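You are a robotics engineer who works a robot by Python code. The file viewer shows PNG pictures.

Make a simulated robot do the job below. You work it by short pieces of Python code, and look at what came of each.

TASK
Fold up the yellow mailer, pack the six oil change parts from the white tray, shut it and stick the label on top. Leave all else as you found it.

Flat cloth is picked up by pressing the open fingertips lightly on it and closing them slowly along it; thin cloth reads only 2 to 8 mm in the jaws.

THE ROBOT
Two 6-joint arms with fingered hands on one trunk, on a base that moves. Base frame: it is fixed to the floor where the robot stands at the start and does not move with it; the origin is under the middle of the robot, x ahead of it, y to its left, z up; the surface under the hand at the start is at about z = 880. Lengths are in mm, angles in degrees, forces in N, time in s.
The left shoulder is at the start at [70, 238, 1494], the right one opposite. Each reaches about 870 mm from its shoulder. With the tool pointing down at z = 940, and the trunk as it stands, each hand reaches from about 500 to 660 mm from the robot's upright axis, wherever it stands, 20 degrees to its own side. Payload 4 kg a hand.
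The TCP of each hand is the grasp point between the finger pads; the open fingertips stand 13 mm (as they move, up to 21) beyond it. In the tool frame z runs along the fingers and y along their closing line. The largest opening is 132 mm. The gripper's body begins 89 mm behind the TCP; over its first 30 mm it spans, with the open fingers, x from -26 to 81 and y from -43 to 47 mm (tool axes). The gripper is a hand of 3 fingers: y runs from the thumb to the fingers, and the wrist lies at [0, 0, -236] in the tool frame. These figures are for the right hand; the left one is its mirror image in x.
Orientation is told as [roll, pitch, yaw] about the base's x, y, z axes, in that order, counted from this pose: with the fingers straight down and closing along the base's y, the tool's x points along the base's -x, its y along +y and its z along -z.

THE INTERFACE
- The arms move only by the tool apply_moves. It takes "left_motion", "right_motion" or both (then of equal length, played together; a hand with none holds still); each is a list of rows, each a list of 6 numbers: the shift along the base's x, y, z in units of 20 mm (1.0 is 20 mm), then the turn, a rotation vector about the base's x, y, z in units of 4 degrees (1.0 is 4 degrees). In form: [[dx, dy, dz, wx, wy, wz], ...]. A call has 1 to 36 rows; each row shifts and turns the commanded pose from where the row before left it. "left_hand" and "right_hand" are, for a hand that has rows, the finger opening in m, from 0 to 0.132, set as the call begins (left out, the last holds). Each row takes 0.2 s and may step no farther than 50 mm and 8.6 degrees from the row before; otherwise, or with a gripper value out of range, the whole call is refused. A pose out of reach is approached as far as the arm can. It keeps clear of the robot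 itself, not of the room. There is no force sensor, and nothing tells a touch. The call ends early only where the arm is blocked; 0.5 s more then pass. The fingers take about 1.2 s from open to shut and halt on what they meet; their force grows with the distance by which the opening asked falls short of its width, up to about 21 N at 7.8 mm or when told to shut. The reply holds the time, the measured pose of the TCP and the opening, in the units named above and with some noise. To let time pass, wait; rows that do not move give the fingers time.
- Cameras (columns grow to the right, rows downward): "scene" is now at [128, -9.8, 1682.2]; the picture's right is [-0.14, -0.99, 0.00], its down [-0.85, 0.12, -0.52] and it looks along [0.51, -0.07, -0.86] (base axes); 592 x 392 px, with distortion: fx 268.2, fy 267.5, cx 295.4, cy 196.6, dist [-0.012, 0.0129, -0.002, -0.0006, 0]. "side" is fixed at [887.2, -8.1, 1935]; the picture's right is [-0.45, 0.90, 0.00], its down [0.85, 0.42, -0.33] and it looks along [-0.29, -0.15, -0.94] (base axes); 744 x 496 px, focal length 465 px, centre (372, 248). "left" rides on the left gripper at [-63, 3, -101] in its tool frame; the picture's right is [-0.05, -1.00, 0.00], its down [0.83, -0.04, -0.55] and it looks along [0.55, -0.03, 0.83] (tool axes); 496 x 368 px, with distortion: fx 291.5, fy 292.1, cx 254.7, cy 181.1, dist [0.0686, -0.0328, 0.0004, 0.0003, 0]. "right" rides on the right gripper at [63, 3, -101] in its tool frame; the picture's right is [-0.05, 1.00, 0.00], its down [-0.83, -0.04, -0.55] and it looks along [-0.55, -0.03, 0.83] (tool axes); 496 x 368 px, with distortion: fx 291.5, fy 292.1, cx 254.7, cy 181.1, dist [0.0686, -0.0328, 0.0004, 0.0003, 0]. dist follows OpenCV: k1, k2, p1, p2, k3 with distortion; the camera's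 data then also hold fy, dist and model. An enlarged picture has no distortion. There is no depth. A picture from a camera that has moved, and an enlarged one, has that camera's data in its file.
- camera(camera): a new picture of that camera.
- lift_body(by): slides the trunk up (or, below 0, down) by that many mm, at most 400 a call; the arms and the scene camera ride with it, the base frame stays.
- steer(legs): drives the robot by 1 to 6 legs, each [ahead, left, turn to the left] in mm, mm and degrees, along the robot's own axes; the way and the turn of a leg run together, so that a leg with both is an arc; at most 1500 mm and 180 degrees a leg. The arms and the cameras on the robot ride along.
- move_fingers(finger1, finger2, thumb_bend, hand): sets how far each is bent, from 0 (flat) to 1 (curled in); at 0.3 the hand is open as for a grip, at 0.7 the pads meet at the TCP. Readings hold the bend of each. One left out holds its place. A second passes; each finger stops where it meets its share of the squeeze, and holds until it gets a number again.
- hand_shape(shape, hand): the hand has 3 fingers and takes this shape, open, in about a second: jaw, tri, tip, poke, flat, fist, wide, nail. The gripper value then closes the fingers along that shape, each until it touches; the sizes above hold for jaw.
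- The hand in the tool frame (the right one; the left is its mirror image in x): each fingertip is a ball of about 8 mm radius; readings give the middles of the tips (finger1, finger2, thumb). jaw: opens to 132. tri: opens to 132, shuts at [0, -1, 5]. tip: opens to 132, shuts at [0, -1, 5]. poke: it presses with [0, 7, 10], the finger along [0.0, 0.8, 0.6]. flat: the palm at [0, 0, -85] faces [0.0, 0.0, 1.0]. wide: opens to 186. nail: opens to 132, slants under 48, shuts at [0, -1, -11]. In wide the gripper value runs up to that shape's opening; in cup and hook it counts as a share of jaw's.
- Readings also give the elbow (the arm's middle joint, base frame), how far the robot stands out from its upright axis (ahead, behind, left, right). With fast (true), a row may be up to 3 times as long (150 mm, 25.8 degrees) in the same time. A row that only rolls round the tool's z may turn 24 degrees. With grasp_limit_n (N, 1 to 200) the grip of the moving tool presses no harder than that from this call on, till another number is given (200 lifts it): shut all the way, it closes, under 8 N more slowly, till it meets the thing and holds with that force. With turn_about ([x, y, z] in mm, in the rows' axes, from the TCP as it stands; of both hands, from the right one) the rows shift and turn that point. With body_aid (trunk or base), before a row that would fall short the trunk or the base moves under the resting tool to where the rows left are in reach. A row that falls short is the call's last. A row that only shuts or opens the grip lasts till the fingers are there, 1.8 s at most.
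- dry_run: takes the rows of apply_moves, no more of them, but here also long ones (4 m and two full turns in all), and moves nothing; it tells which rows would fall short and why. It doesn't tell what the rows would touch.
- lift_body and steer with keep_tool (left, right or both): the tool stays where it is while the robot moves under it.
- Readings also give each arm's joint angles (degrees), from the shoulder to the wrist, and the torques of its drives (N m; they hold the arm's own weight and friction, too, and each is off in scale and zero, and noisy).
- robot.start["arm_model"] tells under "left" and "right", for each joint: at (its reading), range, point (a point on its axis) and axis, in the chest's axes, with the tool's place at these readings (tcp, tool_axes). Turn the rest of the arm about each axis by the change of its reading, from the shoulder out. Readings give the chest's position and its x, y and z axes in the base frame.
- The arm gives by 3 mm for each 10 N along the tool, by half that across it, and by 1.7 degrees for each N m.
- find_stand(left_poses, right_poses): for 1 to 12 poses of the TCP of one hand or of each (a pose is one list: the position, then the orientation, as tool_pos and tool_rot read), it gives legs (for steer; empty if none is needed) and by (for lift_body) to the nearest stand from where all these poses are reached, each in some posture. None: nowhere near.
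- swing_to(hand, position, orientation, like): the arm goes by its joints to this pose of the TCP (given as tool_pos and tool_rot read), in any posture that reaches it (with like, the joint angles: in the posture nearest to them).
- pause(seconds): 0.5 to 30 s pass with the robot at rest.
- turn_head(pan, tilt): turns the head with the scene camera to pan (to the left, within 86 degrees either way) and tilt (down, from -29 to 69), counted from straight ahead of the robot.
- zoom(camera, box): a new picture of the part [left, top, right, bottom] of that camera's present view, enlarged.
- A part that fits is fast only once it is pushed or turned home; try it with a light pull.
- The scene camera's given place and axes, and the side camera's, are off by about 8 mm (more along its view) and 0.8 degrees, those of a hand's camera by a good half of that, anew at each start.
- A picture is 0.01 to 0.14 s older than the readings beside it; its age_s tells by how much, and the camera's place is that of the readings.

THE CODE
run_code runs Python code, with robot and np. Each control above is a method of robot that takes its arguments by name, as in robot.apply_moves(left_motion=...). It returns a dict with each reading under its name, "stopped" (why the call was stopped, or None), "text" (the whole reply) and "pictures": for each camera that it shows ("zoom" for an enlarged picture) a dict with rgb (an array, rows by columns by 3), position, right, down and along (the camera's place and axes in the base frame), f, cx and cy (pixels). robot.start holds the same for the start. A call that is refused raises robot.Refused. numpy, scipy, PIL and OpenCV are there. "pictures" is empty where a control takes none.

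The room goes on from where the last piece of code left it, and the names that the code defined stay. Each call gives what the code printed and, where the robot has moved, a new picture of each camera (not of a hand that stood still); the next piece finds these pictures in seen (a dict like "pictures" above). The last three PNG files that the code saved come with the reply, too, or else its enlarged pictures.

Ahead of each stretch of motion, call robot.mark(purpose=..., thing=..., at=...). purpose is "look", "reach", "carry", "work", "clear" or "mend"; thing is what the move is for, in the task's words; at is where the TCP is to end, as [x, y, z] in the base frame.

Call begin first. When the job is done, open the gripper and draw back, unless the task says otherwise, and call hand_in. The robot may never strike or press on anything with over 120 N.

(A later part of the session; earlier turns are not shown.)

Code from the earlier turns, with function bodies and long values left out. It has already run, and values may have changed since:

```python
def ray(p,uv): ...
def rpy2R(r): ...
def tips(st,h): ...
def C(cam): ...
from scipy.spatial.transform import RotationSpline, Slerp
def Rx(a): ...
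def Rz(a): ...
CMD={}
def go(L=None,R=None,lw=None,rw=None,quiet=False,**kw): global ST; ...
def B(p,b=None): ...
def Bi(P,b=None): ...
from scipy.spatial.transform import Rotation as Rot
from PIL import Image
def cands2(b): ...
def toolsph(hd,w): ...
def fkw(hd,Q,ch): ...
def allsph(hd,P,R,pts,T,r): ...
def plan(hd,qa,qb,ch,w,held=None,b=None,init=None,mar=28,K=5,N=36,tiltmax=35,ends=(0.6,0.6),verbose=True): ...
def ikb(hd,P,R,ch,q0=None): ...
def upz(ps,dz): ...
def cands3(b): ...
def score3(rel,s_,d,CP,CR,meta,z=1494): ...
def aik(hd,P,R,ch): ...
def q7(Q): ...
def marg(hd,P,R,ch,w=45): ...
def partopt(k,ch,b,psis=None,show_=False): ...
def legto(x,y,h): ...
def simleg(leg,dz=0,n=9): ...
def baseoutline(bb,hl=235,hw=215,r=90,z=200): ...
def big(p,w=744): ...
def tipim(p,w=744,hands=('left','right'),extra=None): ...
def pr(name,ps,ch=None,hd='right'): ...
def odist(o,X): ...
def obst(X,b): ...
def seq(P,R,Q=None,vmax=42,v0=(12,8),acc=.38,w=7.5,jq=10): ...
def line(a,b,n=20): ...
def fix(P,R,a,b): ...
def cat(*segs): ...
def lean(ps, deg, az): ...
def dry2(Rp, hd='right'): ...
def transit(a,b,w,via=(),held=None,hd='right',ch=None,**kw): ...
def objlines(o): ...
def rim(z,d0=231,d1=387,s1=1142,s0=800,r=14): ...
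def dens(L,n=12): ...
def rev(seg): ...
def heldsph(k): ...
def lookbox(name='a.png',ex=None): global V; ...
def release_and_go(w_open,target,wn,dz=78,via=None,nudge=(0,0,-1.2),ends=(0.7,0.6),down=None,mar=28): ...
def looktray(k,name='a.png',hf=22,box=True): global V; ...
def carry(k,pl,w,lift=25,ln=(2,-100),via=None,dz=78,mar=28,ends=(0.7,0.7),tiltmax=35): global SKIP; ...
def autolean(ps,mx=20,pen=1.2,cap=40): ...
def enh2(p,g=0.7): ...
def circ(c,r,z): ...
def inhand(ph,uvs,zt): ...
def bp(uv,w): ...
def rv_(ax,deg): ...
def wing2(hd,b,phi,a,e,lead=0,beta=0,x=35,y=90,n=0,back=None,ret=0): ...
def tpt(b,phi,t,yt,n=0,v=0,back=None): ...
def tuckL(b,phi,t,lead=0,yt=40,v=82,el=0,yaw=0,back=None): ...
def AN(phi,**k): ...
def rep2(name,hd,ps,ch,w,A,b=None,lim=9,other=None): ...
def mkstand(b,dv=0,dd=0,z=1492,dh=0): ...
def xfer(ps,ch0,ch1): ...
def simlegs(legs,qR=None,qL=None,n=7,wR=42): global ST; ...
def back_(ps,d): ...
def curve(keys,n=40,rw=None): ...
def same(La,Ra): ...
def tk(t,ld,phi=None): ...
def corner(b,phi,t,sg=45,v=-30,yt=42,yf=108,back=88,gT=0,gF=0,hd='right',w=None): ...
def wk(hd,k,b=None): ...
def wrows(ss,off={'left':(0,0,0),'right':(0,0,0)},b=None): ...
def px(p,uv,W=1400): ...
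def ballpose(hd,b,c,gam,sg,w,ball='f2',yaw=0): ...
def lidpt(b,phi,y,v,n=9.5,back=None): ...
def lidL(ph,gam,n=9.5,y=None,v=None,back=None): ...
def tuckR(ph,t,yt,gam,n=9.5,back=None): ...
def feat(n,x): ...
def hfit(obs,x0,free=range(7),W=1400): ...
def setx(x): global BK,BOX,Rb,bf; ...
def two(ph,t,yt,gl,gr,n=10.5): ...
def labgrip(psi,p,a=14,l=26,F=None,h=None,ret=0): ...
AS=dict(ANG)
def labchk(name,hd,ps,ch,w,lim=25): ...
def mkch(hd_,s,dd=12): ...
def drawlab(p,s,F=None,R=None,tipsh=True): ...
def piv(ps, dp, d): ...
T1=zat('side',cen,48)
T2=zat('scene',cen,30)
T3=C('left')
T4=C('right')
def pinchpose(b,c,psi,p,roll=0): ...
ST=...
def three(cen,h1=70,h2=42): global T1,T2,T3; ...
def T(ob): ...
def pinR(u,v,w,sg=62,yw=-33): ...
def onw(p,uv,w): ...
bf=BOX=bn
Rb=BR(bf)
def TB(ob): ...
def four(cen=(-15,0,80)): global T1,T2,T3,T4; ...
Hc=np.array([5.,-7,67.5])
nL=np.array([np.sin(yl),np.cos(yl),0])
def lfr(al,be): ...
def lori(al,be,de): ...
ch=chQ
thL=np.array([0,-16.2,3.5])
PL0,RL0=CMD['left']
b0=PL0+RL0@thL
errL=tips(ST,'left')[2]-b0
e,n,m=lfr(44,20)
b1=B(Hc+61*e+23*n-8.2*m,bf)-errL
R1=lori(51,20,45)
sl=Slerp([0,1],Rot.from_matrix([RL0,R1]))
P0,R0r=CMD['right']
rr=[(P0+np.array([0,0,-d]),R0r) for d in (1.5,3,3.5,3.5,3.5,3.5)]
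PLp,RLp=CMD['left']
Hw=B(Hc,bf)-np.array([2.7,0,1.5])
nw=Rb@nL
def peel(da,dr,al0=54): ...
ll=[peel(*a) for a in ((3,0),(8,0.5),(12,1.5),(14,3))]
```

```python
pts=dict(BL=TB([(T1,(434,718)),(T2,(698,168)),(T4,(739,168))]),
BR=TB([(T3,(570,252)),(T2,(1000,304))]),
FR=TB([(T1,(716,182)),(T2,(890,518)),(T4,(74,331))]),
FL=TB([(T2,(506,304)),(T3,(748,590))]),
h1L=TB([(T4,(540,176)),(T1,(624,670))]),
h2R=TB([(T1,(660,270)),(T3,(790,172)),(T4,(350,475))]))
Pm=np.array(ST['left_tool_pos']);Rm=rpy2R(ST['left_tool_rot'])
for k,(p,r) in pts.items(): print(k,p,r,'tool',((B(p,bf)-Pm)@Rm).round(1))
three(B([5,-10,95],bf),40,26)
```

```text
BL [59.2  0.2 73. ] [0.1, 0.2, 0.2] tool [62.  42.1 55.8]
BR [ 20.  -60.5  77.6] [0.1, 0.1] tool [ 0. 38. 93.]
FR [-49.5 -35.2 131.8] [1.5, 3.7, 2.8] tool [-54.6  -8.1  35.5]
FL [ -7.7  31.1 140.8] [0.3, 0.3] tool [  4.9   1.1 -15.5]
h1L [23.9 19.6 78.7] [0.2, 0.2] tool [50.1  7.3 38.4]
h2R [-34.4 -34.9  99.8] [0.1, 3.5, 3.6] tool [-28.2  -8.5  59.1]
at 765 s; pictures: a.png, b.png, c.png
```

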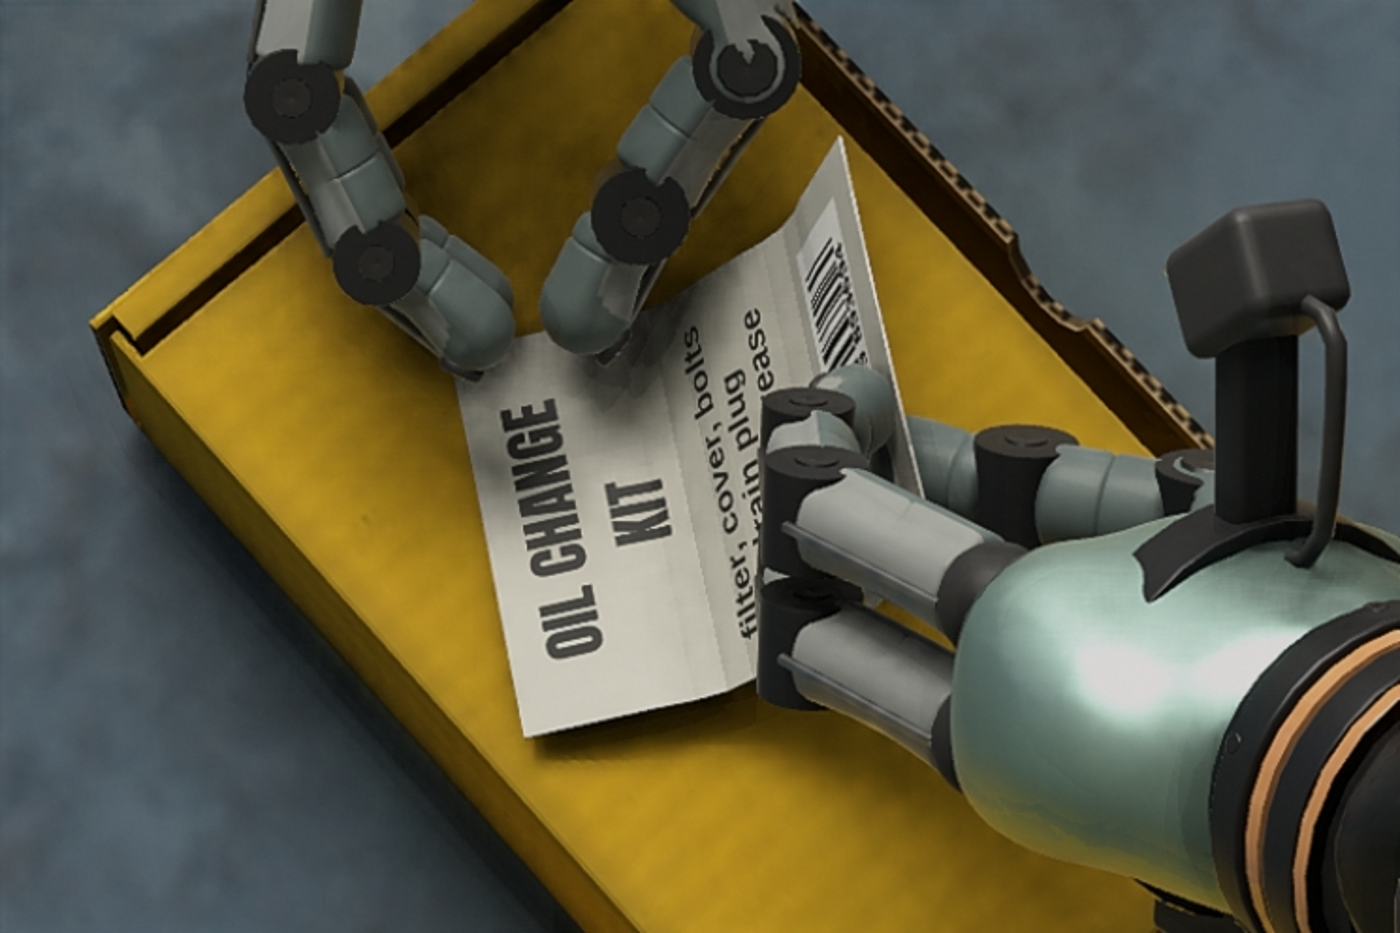

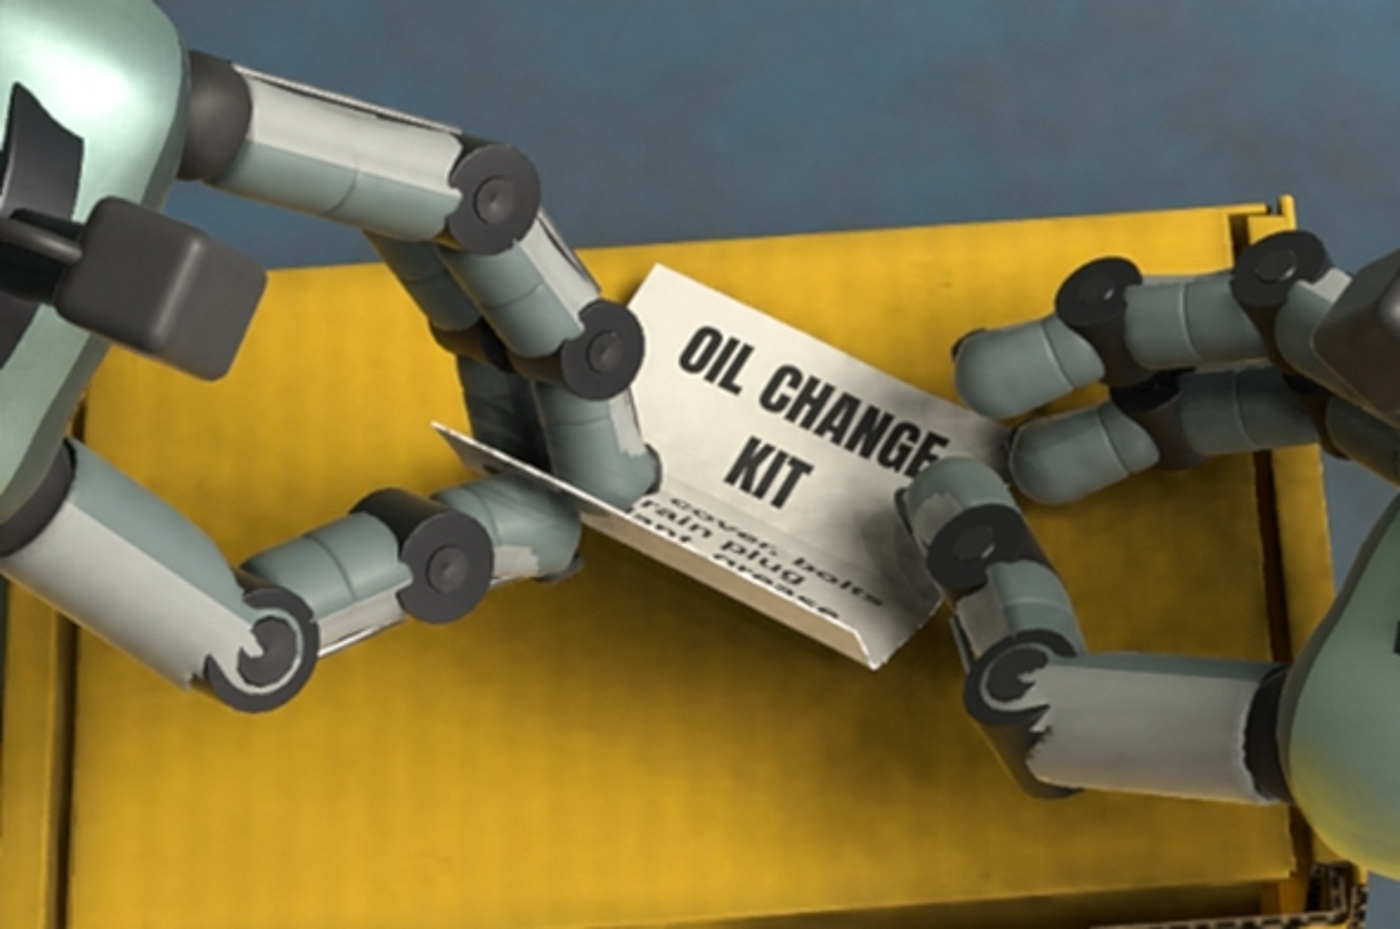

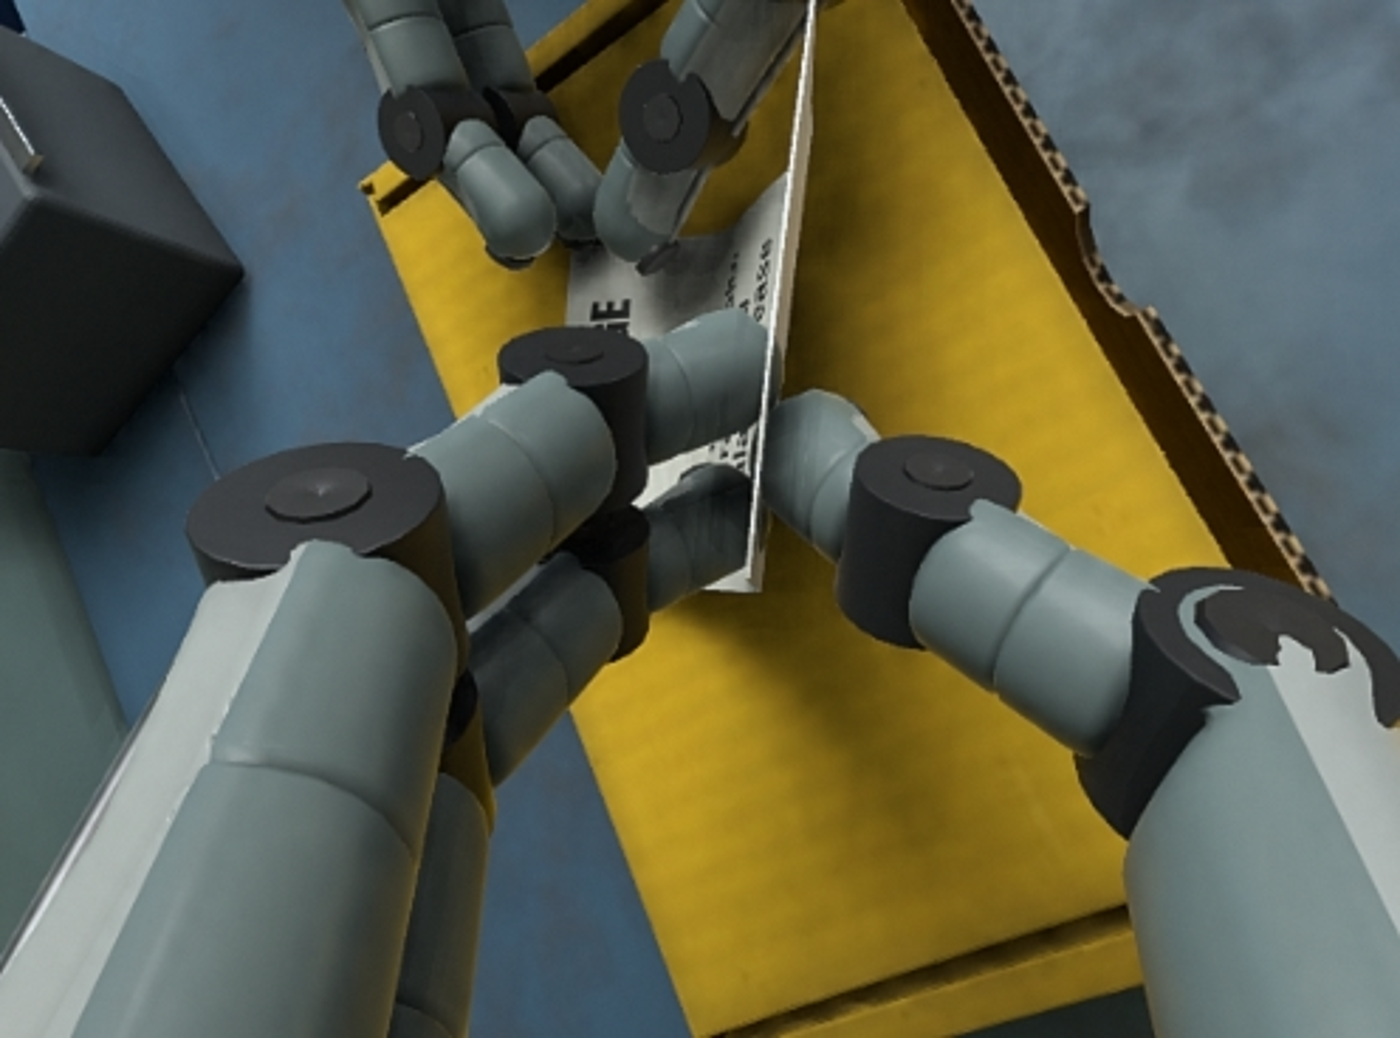

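```python
pts=dict(BL=TB([(T1,(525,737)),(T2,(657,265)),(T4,(739,168))]),
FR=TB([(T1,(840,137)),(T2,(862,628)),(T4,(74,331))]),
FL=TB([(T2,(433,425)),(T3,(749,578))]),
h1L=TB([(T4,(548,178)),(T1,(730,690))]),
h2R=TB([(T1,(788,222)),(T2,(878,668)),(T4,(350,475))]))
for k,(p,r) in pts.items(): print(k,p,r,'tool',((B(p,bf)-Pm)@Rm).round(1))
def plane_n(p,a,b):
    o,d1=ray(p,px(p,a));o,d2=ray(p,px(p,b));n=np.cross(d1,d2);return n/np.linalg.norm(n)
Ns=np.array([plane_n(T1,(840,137),(921,495)),plane_n(T2,(433,425),(862,628)),plane_n(T4,(74,331),(117,0)),plane_n(T3,(749,578),(809,5)),
 plane_n(T1,(525,737),(457,385)),plane_n(T2,(657,265),(975,415)),plane_n(T4,(739,168),(776,318))])
for sel in (slice(0,4),slice(4,7),slice(0,7)):
    nn=np.linalg.svd(Ns[sel])[2][-1];nn*=np.sign((nn@Rb)[1]);print('lateral box',(nn@Rb).round(3),'tool',(nn@Rm).round(3),'res',np.degrees(Ns[sel]@nn).round(1))
```

```text
BL [58.9  0.  73. ] [0.3, 0.3, 0.1] tool [61.7 42.  55.9]
FR [-47.4 -34.7 134.4] [1.1, 1.1, 0.5] tool [-54.5  -5.6  33.3]
FL [ -9.5  30.4 143.2] [0.6, 0.6] tool [  2.2   0.8 -16.8]
h1L [25.4 19.5 77.5] [0.2, 0.2] tool [51.6  8.1 39.4]
h2R [-37.5 -36.  100.3] [0.8, 0.9, 0.5] tool [-30.9 -10.4  59.5]
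lateral box [0.5 0.9 0.1] tool [ 0.8  0.1 -0.6] res [-0.5 -0.3  0.2 -0. ]
lateral box [0.5 0.9 0.1] tool [ 0.8  0.1 -0.6] res [-0.1 -0.1  0.2]
lateral box [0.5 0.9 0.1] tool [ 0.8  0.1 -0.6] res [-0.3 -0.4  0.3 -0.2  0.2 -0.1  0.4]
at 765 s; pictures: none, as the robot has not moved
```

```python
nT=nn@Rm;print(nT.round(3).tolist(),(nn@Rb).round(3).tolist())
FLt=np.array([2.8,0,-16.0])
h2t=(B(pts['h2R'][0],bf)-Pm)@Rm;FRt=(B(pts['FR'][0],bf)-Pm)@Rm
eT=FRt-h2t;print('e meas',(eT/np.linalg.norm(eT)).round(3).tolist(),np.linalg.norm(eT));eT=eT-(eT@nT)*nT;eT/=np.linalg.norm(eT)
mT=np.cross(nT,eT);print('eT',eT.round(3).tolist(),'mT',mT.round(3).tolist())
AT=np.c_[eT,nT,mT];print('pinch from front/left edge',((np.array([0,-2,4.5])-FLt)@AT).round(1))
def lay(a3,a2,uc=0,vc=-15,dw=0,yaw=0,roll=0):
    a,b=np.radians([a3,a2]);e=np.array([-np.cos(a),0,np.sin(a)]);m=np.array([np.sin(a),0,np.cos(a)]);n=np.array([0,1.,0])
    FL=np.array([uc+19-38*np.cos(b),vc+38,67.8+38*np.sin(b)+dw])+38*e;c0=np.array([uc+38,vc,68+dw]);Q=Rz(yaw)@Rx(roll)
    R_=Rb@Q@np.c_[e,n,m]@AT.T;return B(c0+Q@(FL-c0),bf)-R_@FLt,R_
for a3,a2 in ((40,18),(45,22),(52,25),(60,28)):
    ps=lay(a3,a2);print(a3,Bi(ps[0],bf).round(1),'turn',np.degrees(Rot.from_matrix(ps[1]@Rm.T).magnitude()).round())
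    rep2('lay','left',ps,ch,2,AS,b=bf,lim=22,other=(*pinR(36,-31,77,62,-30),4))
    rep2('lay open','left',ps,ch,30,AS,b=bf,lim=22)
for yw in (-24,-28,-32,-36):
    rep2('R yw%d'%yw,'right',pinR(36,-31,77,62,yw),ch,4,AS,b=bf,lim=6)
```

```text
[0.762, 0.072, -0.644] [0.498, 0.862, 0.091]
e meas [-0.662, 0.134, -0.737] 35.53181672811004
eT [-0.647, 0.136, -0.75] mT [0.033, 0.988, 0.15]
pinch from front/left edge [-13.8 -15.5   1. ]
40 [-37.   10.6  99.2] turn 45.0
lay l [-14, -6, 89, 68, -46, -65] reach143 front:th:1 lid:th:6 tuck:th:6 OTHER:f1tip:17
lay open l [-14, -6, 89, 68, -46, -65] reach143 front:th:-5 lid:th:-2 tuck:th:-2
45 [-34.3  10.6 103.3] turn 41.0
lay l [-13, -7, 92, 60, -49, -54] reach153 front:th:8 lid:th:12 tuck:th:12 OTHER:f1tip:16
lay open l [-13, -7, 92, 60, -49, -54] reach153 front:th:3 lid:th:5 tuck:th:5
52 [-30.7  10.6 107.2] turn 37.0
lay l [-11, -7, 94, 51, -54, -42] reach161 front:th:17 lid:th:20 tuck:th:20 OTHER:f1tip:16
lay open l [-11, -7, 94, 51, -54, -42] reach161 front:th:11 lid:th:12 tuck:th:12
60 [-26.5  10.6 110.9] turn 33.0
lay l [-8, -8, 95, 44, -61, -30] reach164 OTHER:f1tip:17
lay open l [-8, -8, 95, 44, -61, -30] reach164 front:th:21 lid:thtip:19 tuck:th:21
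R yw-24 r [6, -6, 72, 58, -58, 3] reach89 lid:f2tip:0 sign:wrist:26
R yw-28 r [3, -7, 74, 56, -55, 5] reach96 lid:f2tip:0 sign:wrist:35
R yw-32 r [1, -9, 77, 54, -51, 7] reach103 lid:f2tip:0
R yw-36 r [-1, -10, 78, 52, -47, 9] reach108 lid:f2tip:0
at 765 s; pictures: none, as the robot has not moved
```

```python
eLb=np.array([3,0,1.2]);eRb=np.array([4.5,-3.5,0])
cmp=lambda ps,e:(ps[0]-e,ps[1])
Lend=cmp(lay(52,25,dw=3),eLb);Lmid=cmp((B([-25,12,124],bf),lay(50,25)[1]),eLb)
Lm0=(CMD['left'][0]*.7+Lmid[0]*.3+np.array([0,0,3]),Slerp([0,1],Rot.from_matrix([CMD['left'][1],Lmid[1]]))(.3).as_matrix())
ll=[CMD['left']]+seq(*curve([CMD['left'],Lm0,Lmid,Lend]),vmax=9,v0=(5,4),w=6.5)
Rend=cmp(pinR(36,-31,100,62,-28),eRb);P0,R0r=CMD['right']
rk=curve([CMD['right'],(P0+np.array([0,0,22]),R0r),(P0+Rb@np.array([4,3,40]),R0r),cmp(pinR(28,-46,108,62,-33),eRb),Rend])
rr=seq(*rk,vmax=12,v0=(8,5))
print(len(ll),len(rr))
robot.mark(purpose='mend',thing='label',at=Lend[0].round().tolist())
go(L=ll,R=rr)
print(Bi(tips(ST,'left'),bf).round(1),Bi(tips(ST,'right'),bf).round(1))
three(B([0,-10,85],bf),45,30);T4=C('right')
```

```text
10 8
t 768.3 stopped None base [184.7, 41.0, -18.6] chest z 1492.3
left [644.9 -82.4 992.2] err [ 2.5 -0.8  0.4] [ 0.1  0.5 -0.1] w 0.0 q [-11.4  -7.8  95.2  49.6 -55.1 -40.5] 
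    tq [4.95, -2.44, 6.52, 0.59, 0.28, 0.05] tips [[-12.0, 4.6, 5.1], [12.4, 5.9, 5.4], [-0.5, -8.1, 3.9]]
right [ 685.5 -137.4  996.1] err [ 4.1 -4.   0.5] [-0.1 -0.1 -0.2] w 3.8 q [  1.6  -7.6  81.1  53.8 -57.5   9.5] 
    tq [9.65, -3.62, 7.5, 0.59, 0.15, -0.07] tips [[12.3, 10.6, 5.9], [-12.0, 10.7, 6.2], [-0.4, -10.2, 4.1]]
[[-29.8  -2.4 116. ]
 [-18.4  16.  104.7]
 [-34.5   6.2 101.9]] [[ 42.2 -21.  121.4]
 [ 37.  -30.8  99.8]
 [ 20.3 -17.8 111. ]]
at 768 s; pictures: scene, right, left, side, a.png, b.png, c.png
```

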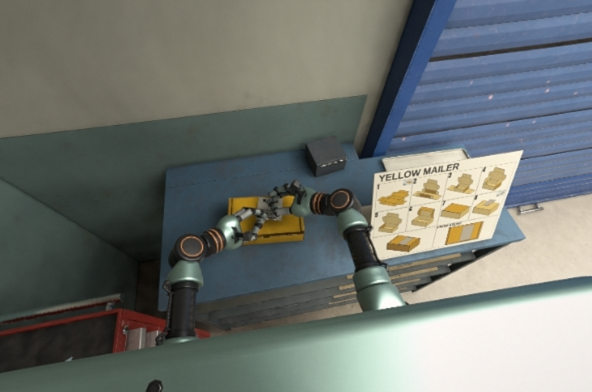

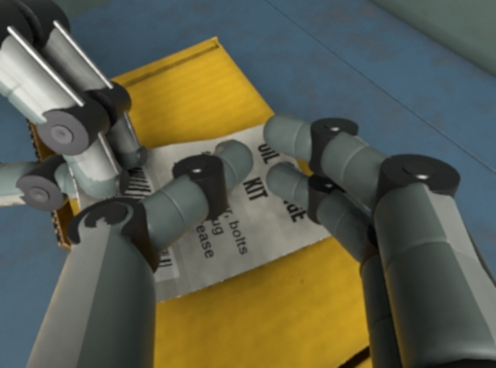

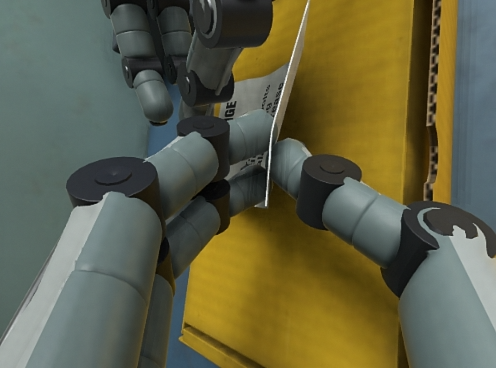

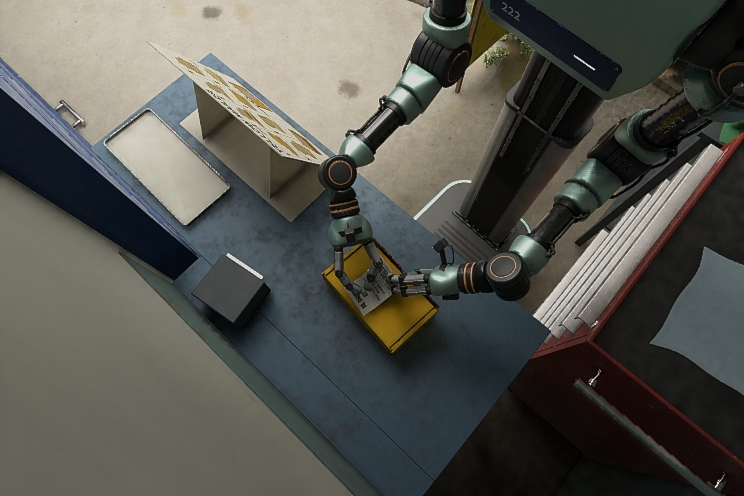

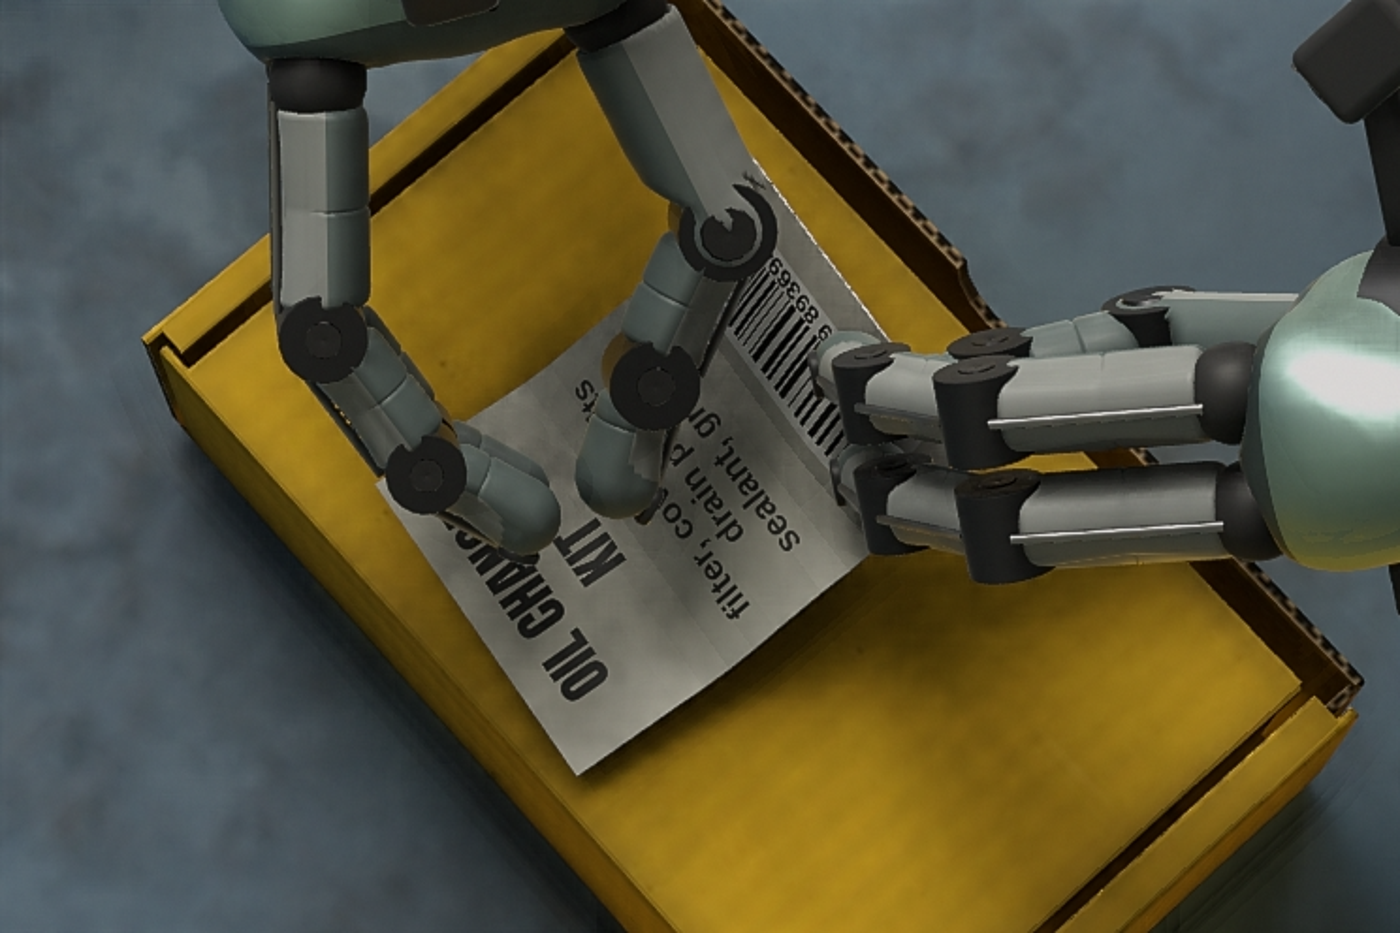

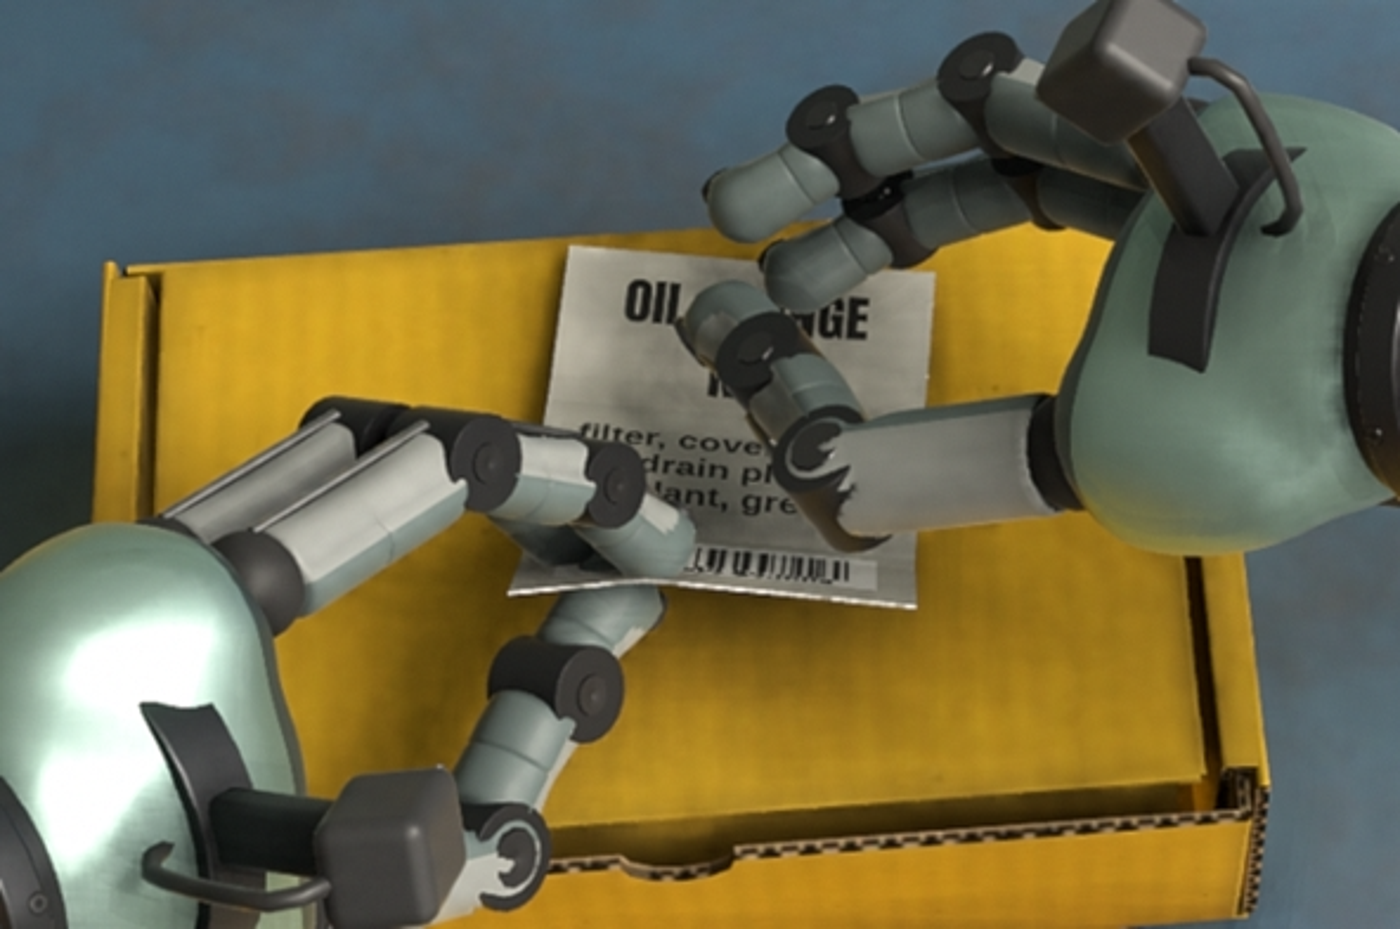

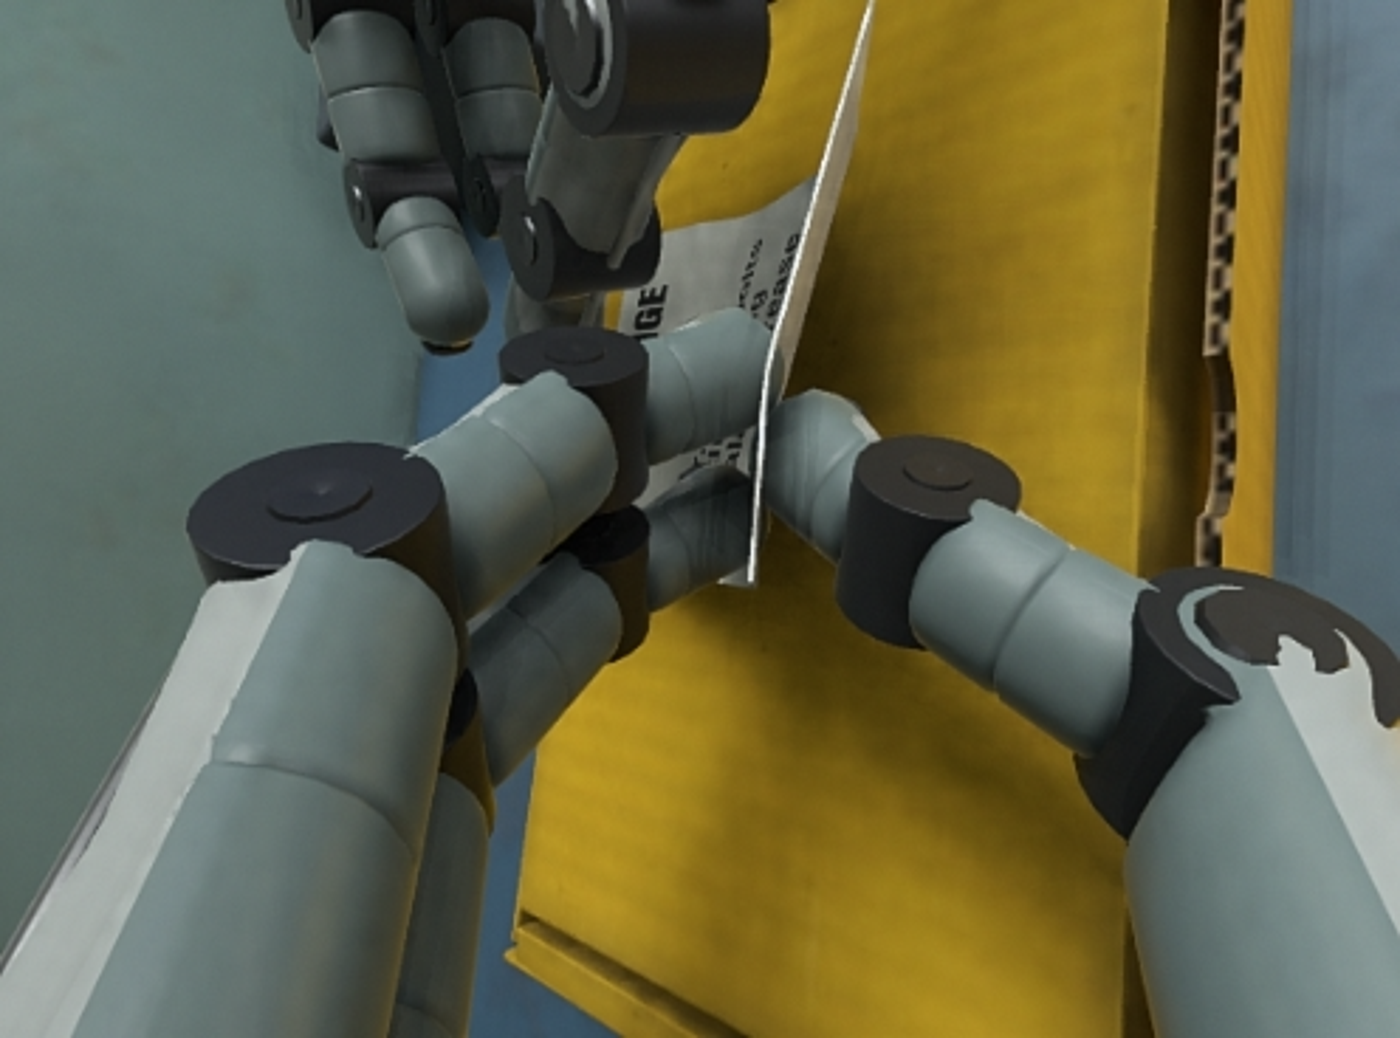

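```python
Image.fromarray(T4['rgb']).resize((1400,int(1400*368/496)),Image.BICUBIC).save('d.png')
Pm=np.array(ST['left_tool_pos']);Rm=rpy2R(ST['left_tool_rot'])
pts=dict(BL=TB([(T1,(578,775)),(T2,(570,246))]),BR=TB([(T1,(376,483)),(T2,(935,272))]),FL=TB([(T2,(510,595)),(T3,(753,584))]),FR=TB([(T1,(748,150)),(T2,(916,606))]))
for k,(p,r) in pts.items(): print(k,p,r,'tool',((B(p,bf)-Pm)@Rm).round(1))
Ns=np.array([plane_n(T1,(755,160),(885,337)),plane_n(T2,(700,586),(916,606)),plane_n(T3,(790,310),(872,5)),plane_n(T1,(578,775),(376,483)),plane_n(T2,(570,246),(935,272))])
for sel in (slice(0,3),slice(3,5),slice(0,5)):
    nn=np.linalg.svd(Ns[sel])[2][-1];nn*=np.sign((nn@Rb)[1]);print('lateral box',(nn@Rb).round(3).tolist(),'tool',(nn@Rm).round(3).tolist(),'res',np.degrees(Ns[sel]@nn).round(1))
for n_,p,uv,w in [('lidBR',T1,(188,371),68.5),('lidB',T1,(600,845),68.5),('lidBL',T2,(160,270),68.5),('lidB',T2,(700,230),68.5),('lidFL',T1,(1300,685),65.5),('lidFR',T2,(1203,777),65.5),('lidF',T2,(600,823),65.5),('lidF',T1,(800,200),65.5),('lidF',T3,(1142,400),65.5),('lidF',T3,(1168,10),65.5),('lidF',T3,(1122,1000),65.5)]:
    print(n_,Bi(onw(p,uv,w),bf).round(1))
```

```text
BL [60.8 17.3 73.6] [0.4, 0.4] tool [62.2 39.4 65.8]
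BR [ 51.4 -58.   69.3] [0.3, 0.3] tool [  3.1  24.3 111.2]
FL [-41.7  24.8 121.9] [0.8, 0.8] tool [  0.8   2.4 -22.3]
FR [-46.1 -50.4 113.8] [0.1, 0.1] tool [-54.3 -11.9  27.8]
lateral box [0.135, 0.987, 0.083] tool [0.767, 0.225, -0.601] res [ 0.   0.1 -0.1]
lateral box [0.123, 0.991, 0.057] tool [0.777, 0.198, -0.598] res [-0.  0.]
lateral box [0.129, 0.989, 0.079] tool [0.767, 0.217, -0.604] res [-0.3  0.5  0.4 -0.2 -0.9]
lidBR [  65.3 -102.9   68.5]
lidB [66.3 30.8 68.5]
lidBL [ 64.5 102.4  68.5]
lidB [65.9 -9.8 68.5]
lidFL [-65.1 101.8  65.5]
lidFR [ -64.1 -104.1   65.5]
lidF [-64.7  13.5  65.5]
lidF [-58.  -45.8  65.5]
lidF [-62.2  -7.7  65.5]
lidF [-62.1 -67.6  65.5]
lidF [-63.1  73.4  65.5]
at 768 s; pictures: d.png
```

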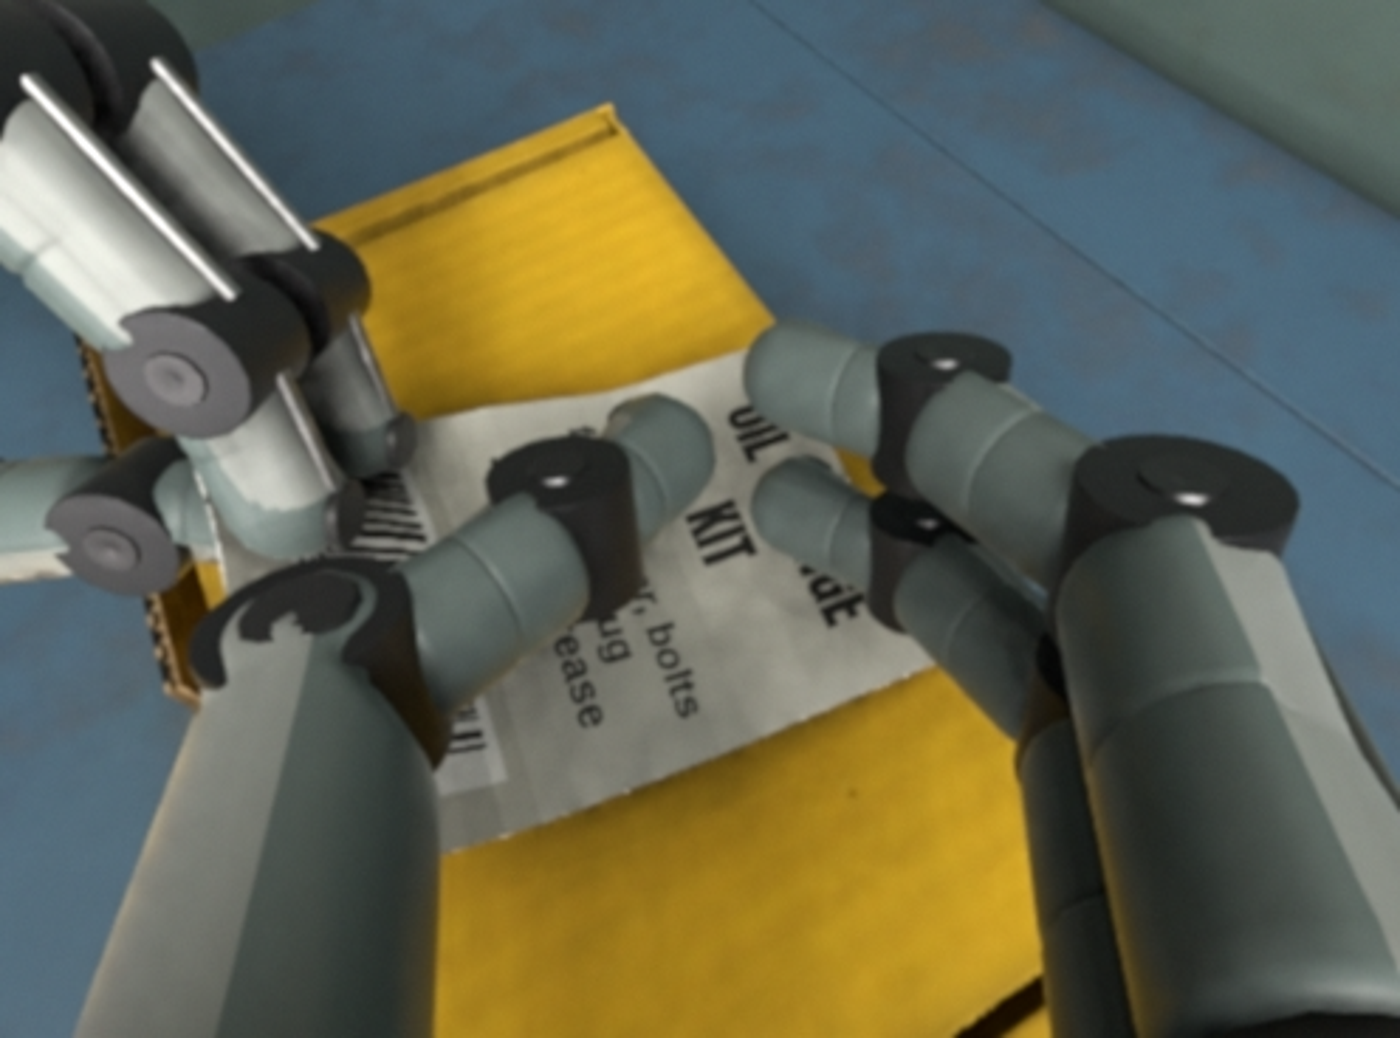

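```python
n0=np.array([.128,.989,.072]);n0/=np.linalg.norm(n0);ax=np.cross(n0,[0,1,0]);rv=Rb@(ax/np.linalg.norm(ax))*np.arcsin(np.linalg.norm(ax))
piv=B([-18,-16,86.7],bf)-eLb;PL0,RL0=CMD['left'];ll=[]
for s in (.25,.6,.88,1):
    Q=Rot.from_rotvec(rv*s).as_matrix();ll.append((piv+Q@(PL0-piv)+Rb@np.array([1.9,1,-5])*s**1.5,Q@RL0))
P0,R0r=CMD['right'];rr=[(P0+np.array([0,0,-d]),R0r) for d in (3,7,10,12)]
rep2('L','left',ll[-1],ch,2,AS,b=bf,lim=22,other=(*pinR(36,-31,77,62,-28),4))
robot.mark(purpose='carry',thing='label',at=ll[-1][0].round().tolist())
go(L=ll,R=rr)
print(Bi(tips(ST,'left'),bf).round(1),Bi(tips(ST,'right'),bf).round(1))
three(B([0,-10,85],bf),45,30);T4=C('right');Image.fromarray(T4['rgb']).resize((1400,int(1400*368/496)),Image.BICUBIC).save('c.png')
```

```text
L l [-14, -9, 94, 54, -47, -41] reach160 front:th:12 lid:th:14 tuck:th:15 OTHER:f1tip:19
t 769.4 stopped None base [184.7, 41.0, -18.6] chest z 1492.3
left [646.  -81.9 985. ] err [ 4.7 -1.6  0.1] [-0.2  0.8 -0. ] w 0.0 q [-14.1  -9.2  94.   53.2 -47.4 -39.9] 
    tq [3.47, -1.58, 6.11, 0.53, 0.19, -0.03] tips [[-12.0, 4.6, 5.1], [12.4, 5.9, 5.4], [-0.5, -8.1, 3.9]]
right [ 685.9 -138.4  981.6] err [ 4.5 -5.  -2. ] [-0.1 -0.1 -0.2] w 3.8 q [  2.2  -7.4  77.9  55.2 -56.    7.1] 
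    tq [10.51, -3.64, 6.57, 0.59, 0.19, -0.07] tips [[12.3, 10.6, 5.9], [-12.0, 10.7, 6.2], [-0.4, -10.2, 4.1]]
[[-27.4  -0.7 109.7]
 [-18.5  18.1  97. ]
 [-33.2   6.1  95.1]] [[ 42.9 -21.7 106.9]
 [ 37.8 -31.6  85.3]
 [ 21.  -18.6  96.5]]
at 769 s; pictures: scene, right, left, side, a.png, b.png, c.png
```

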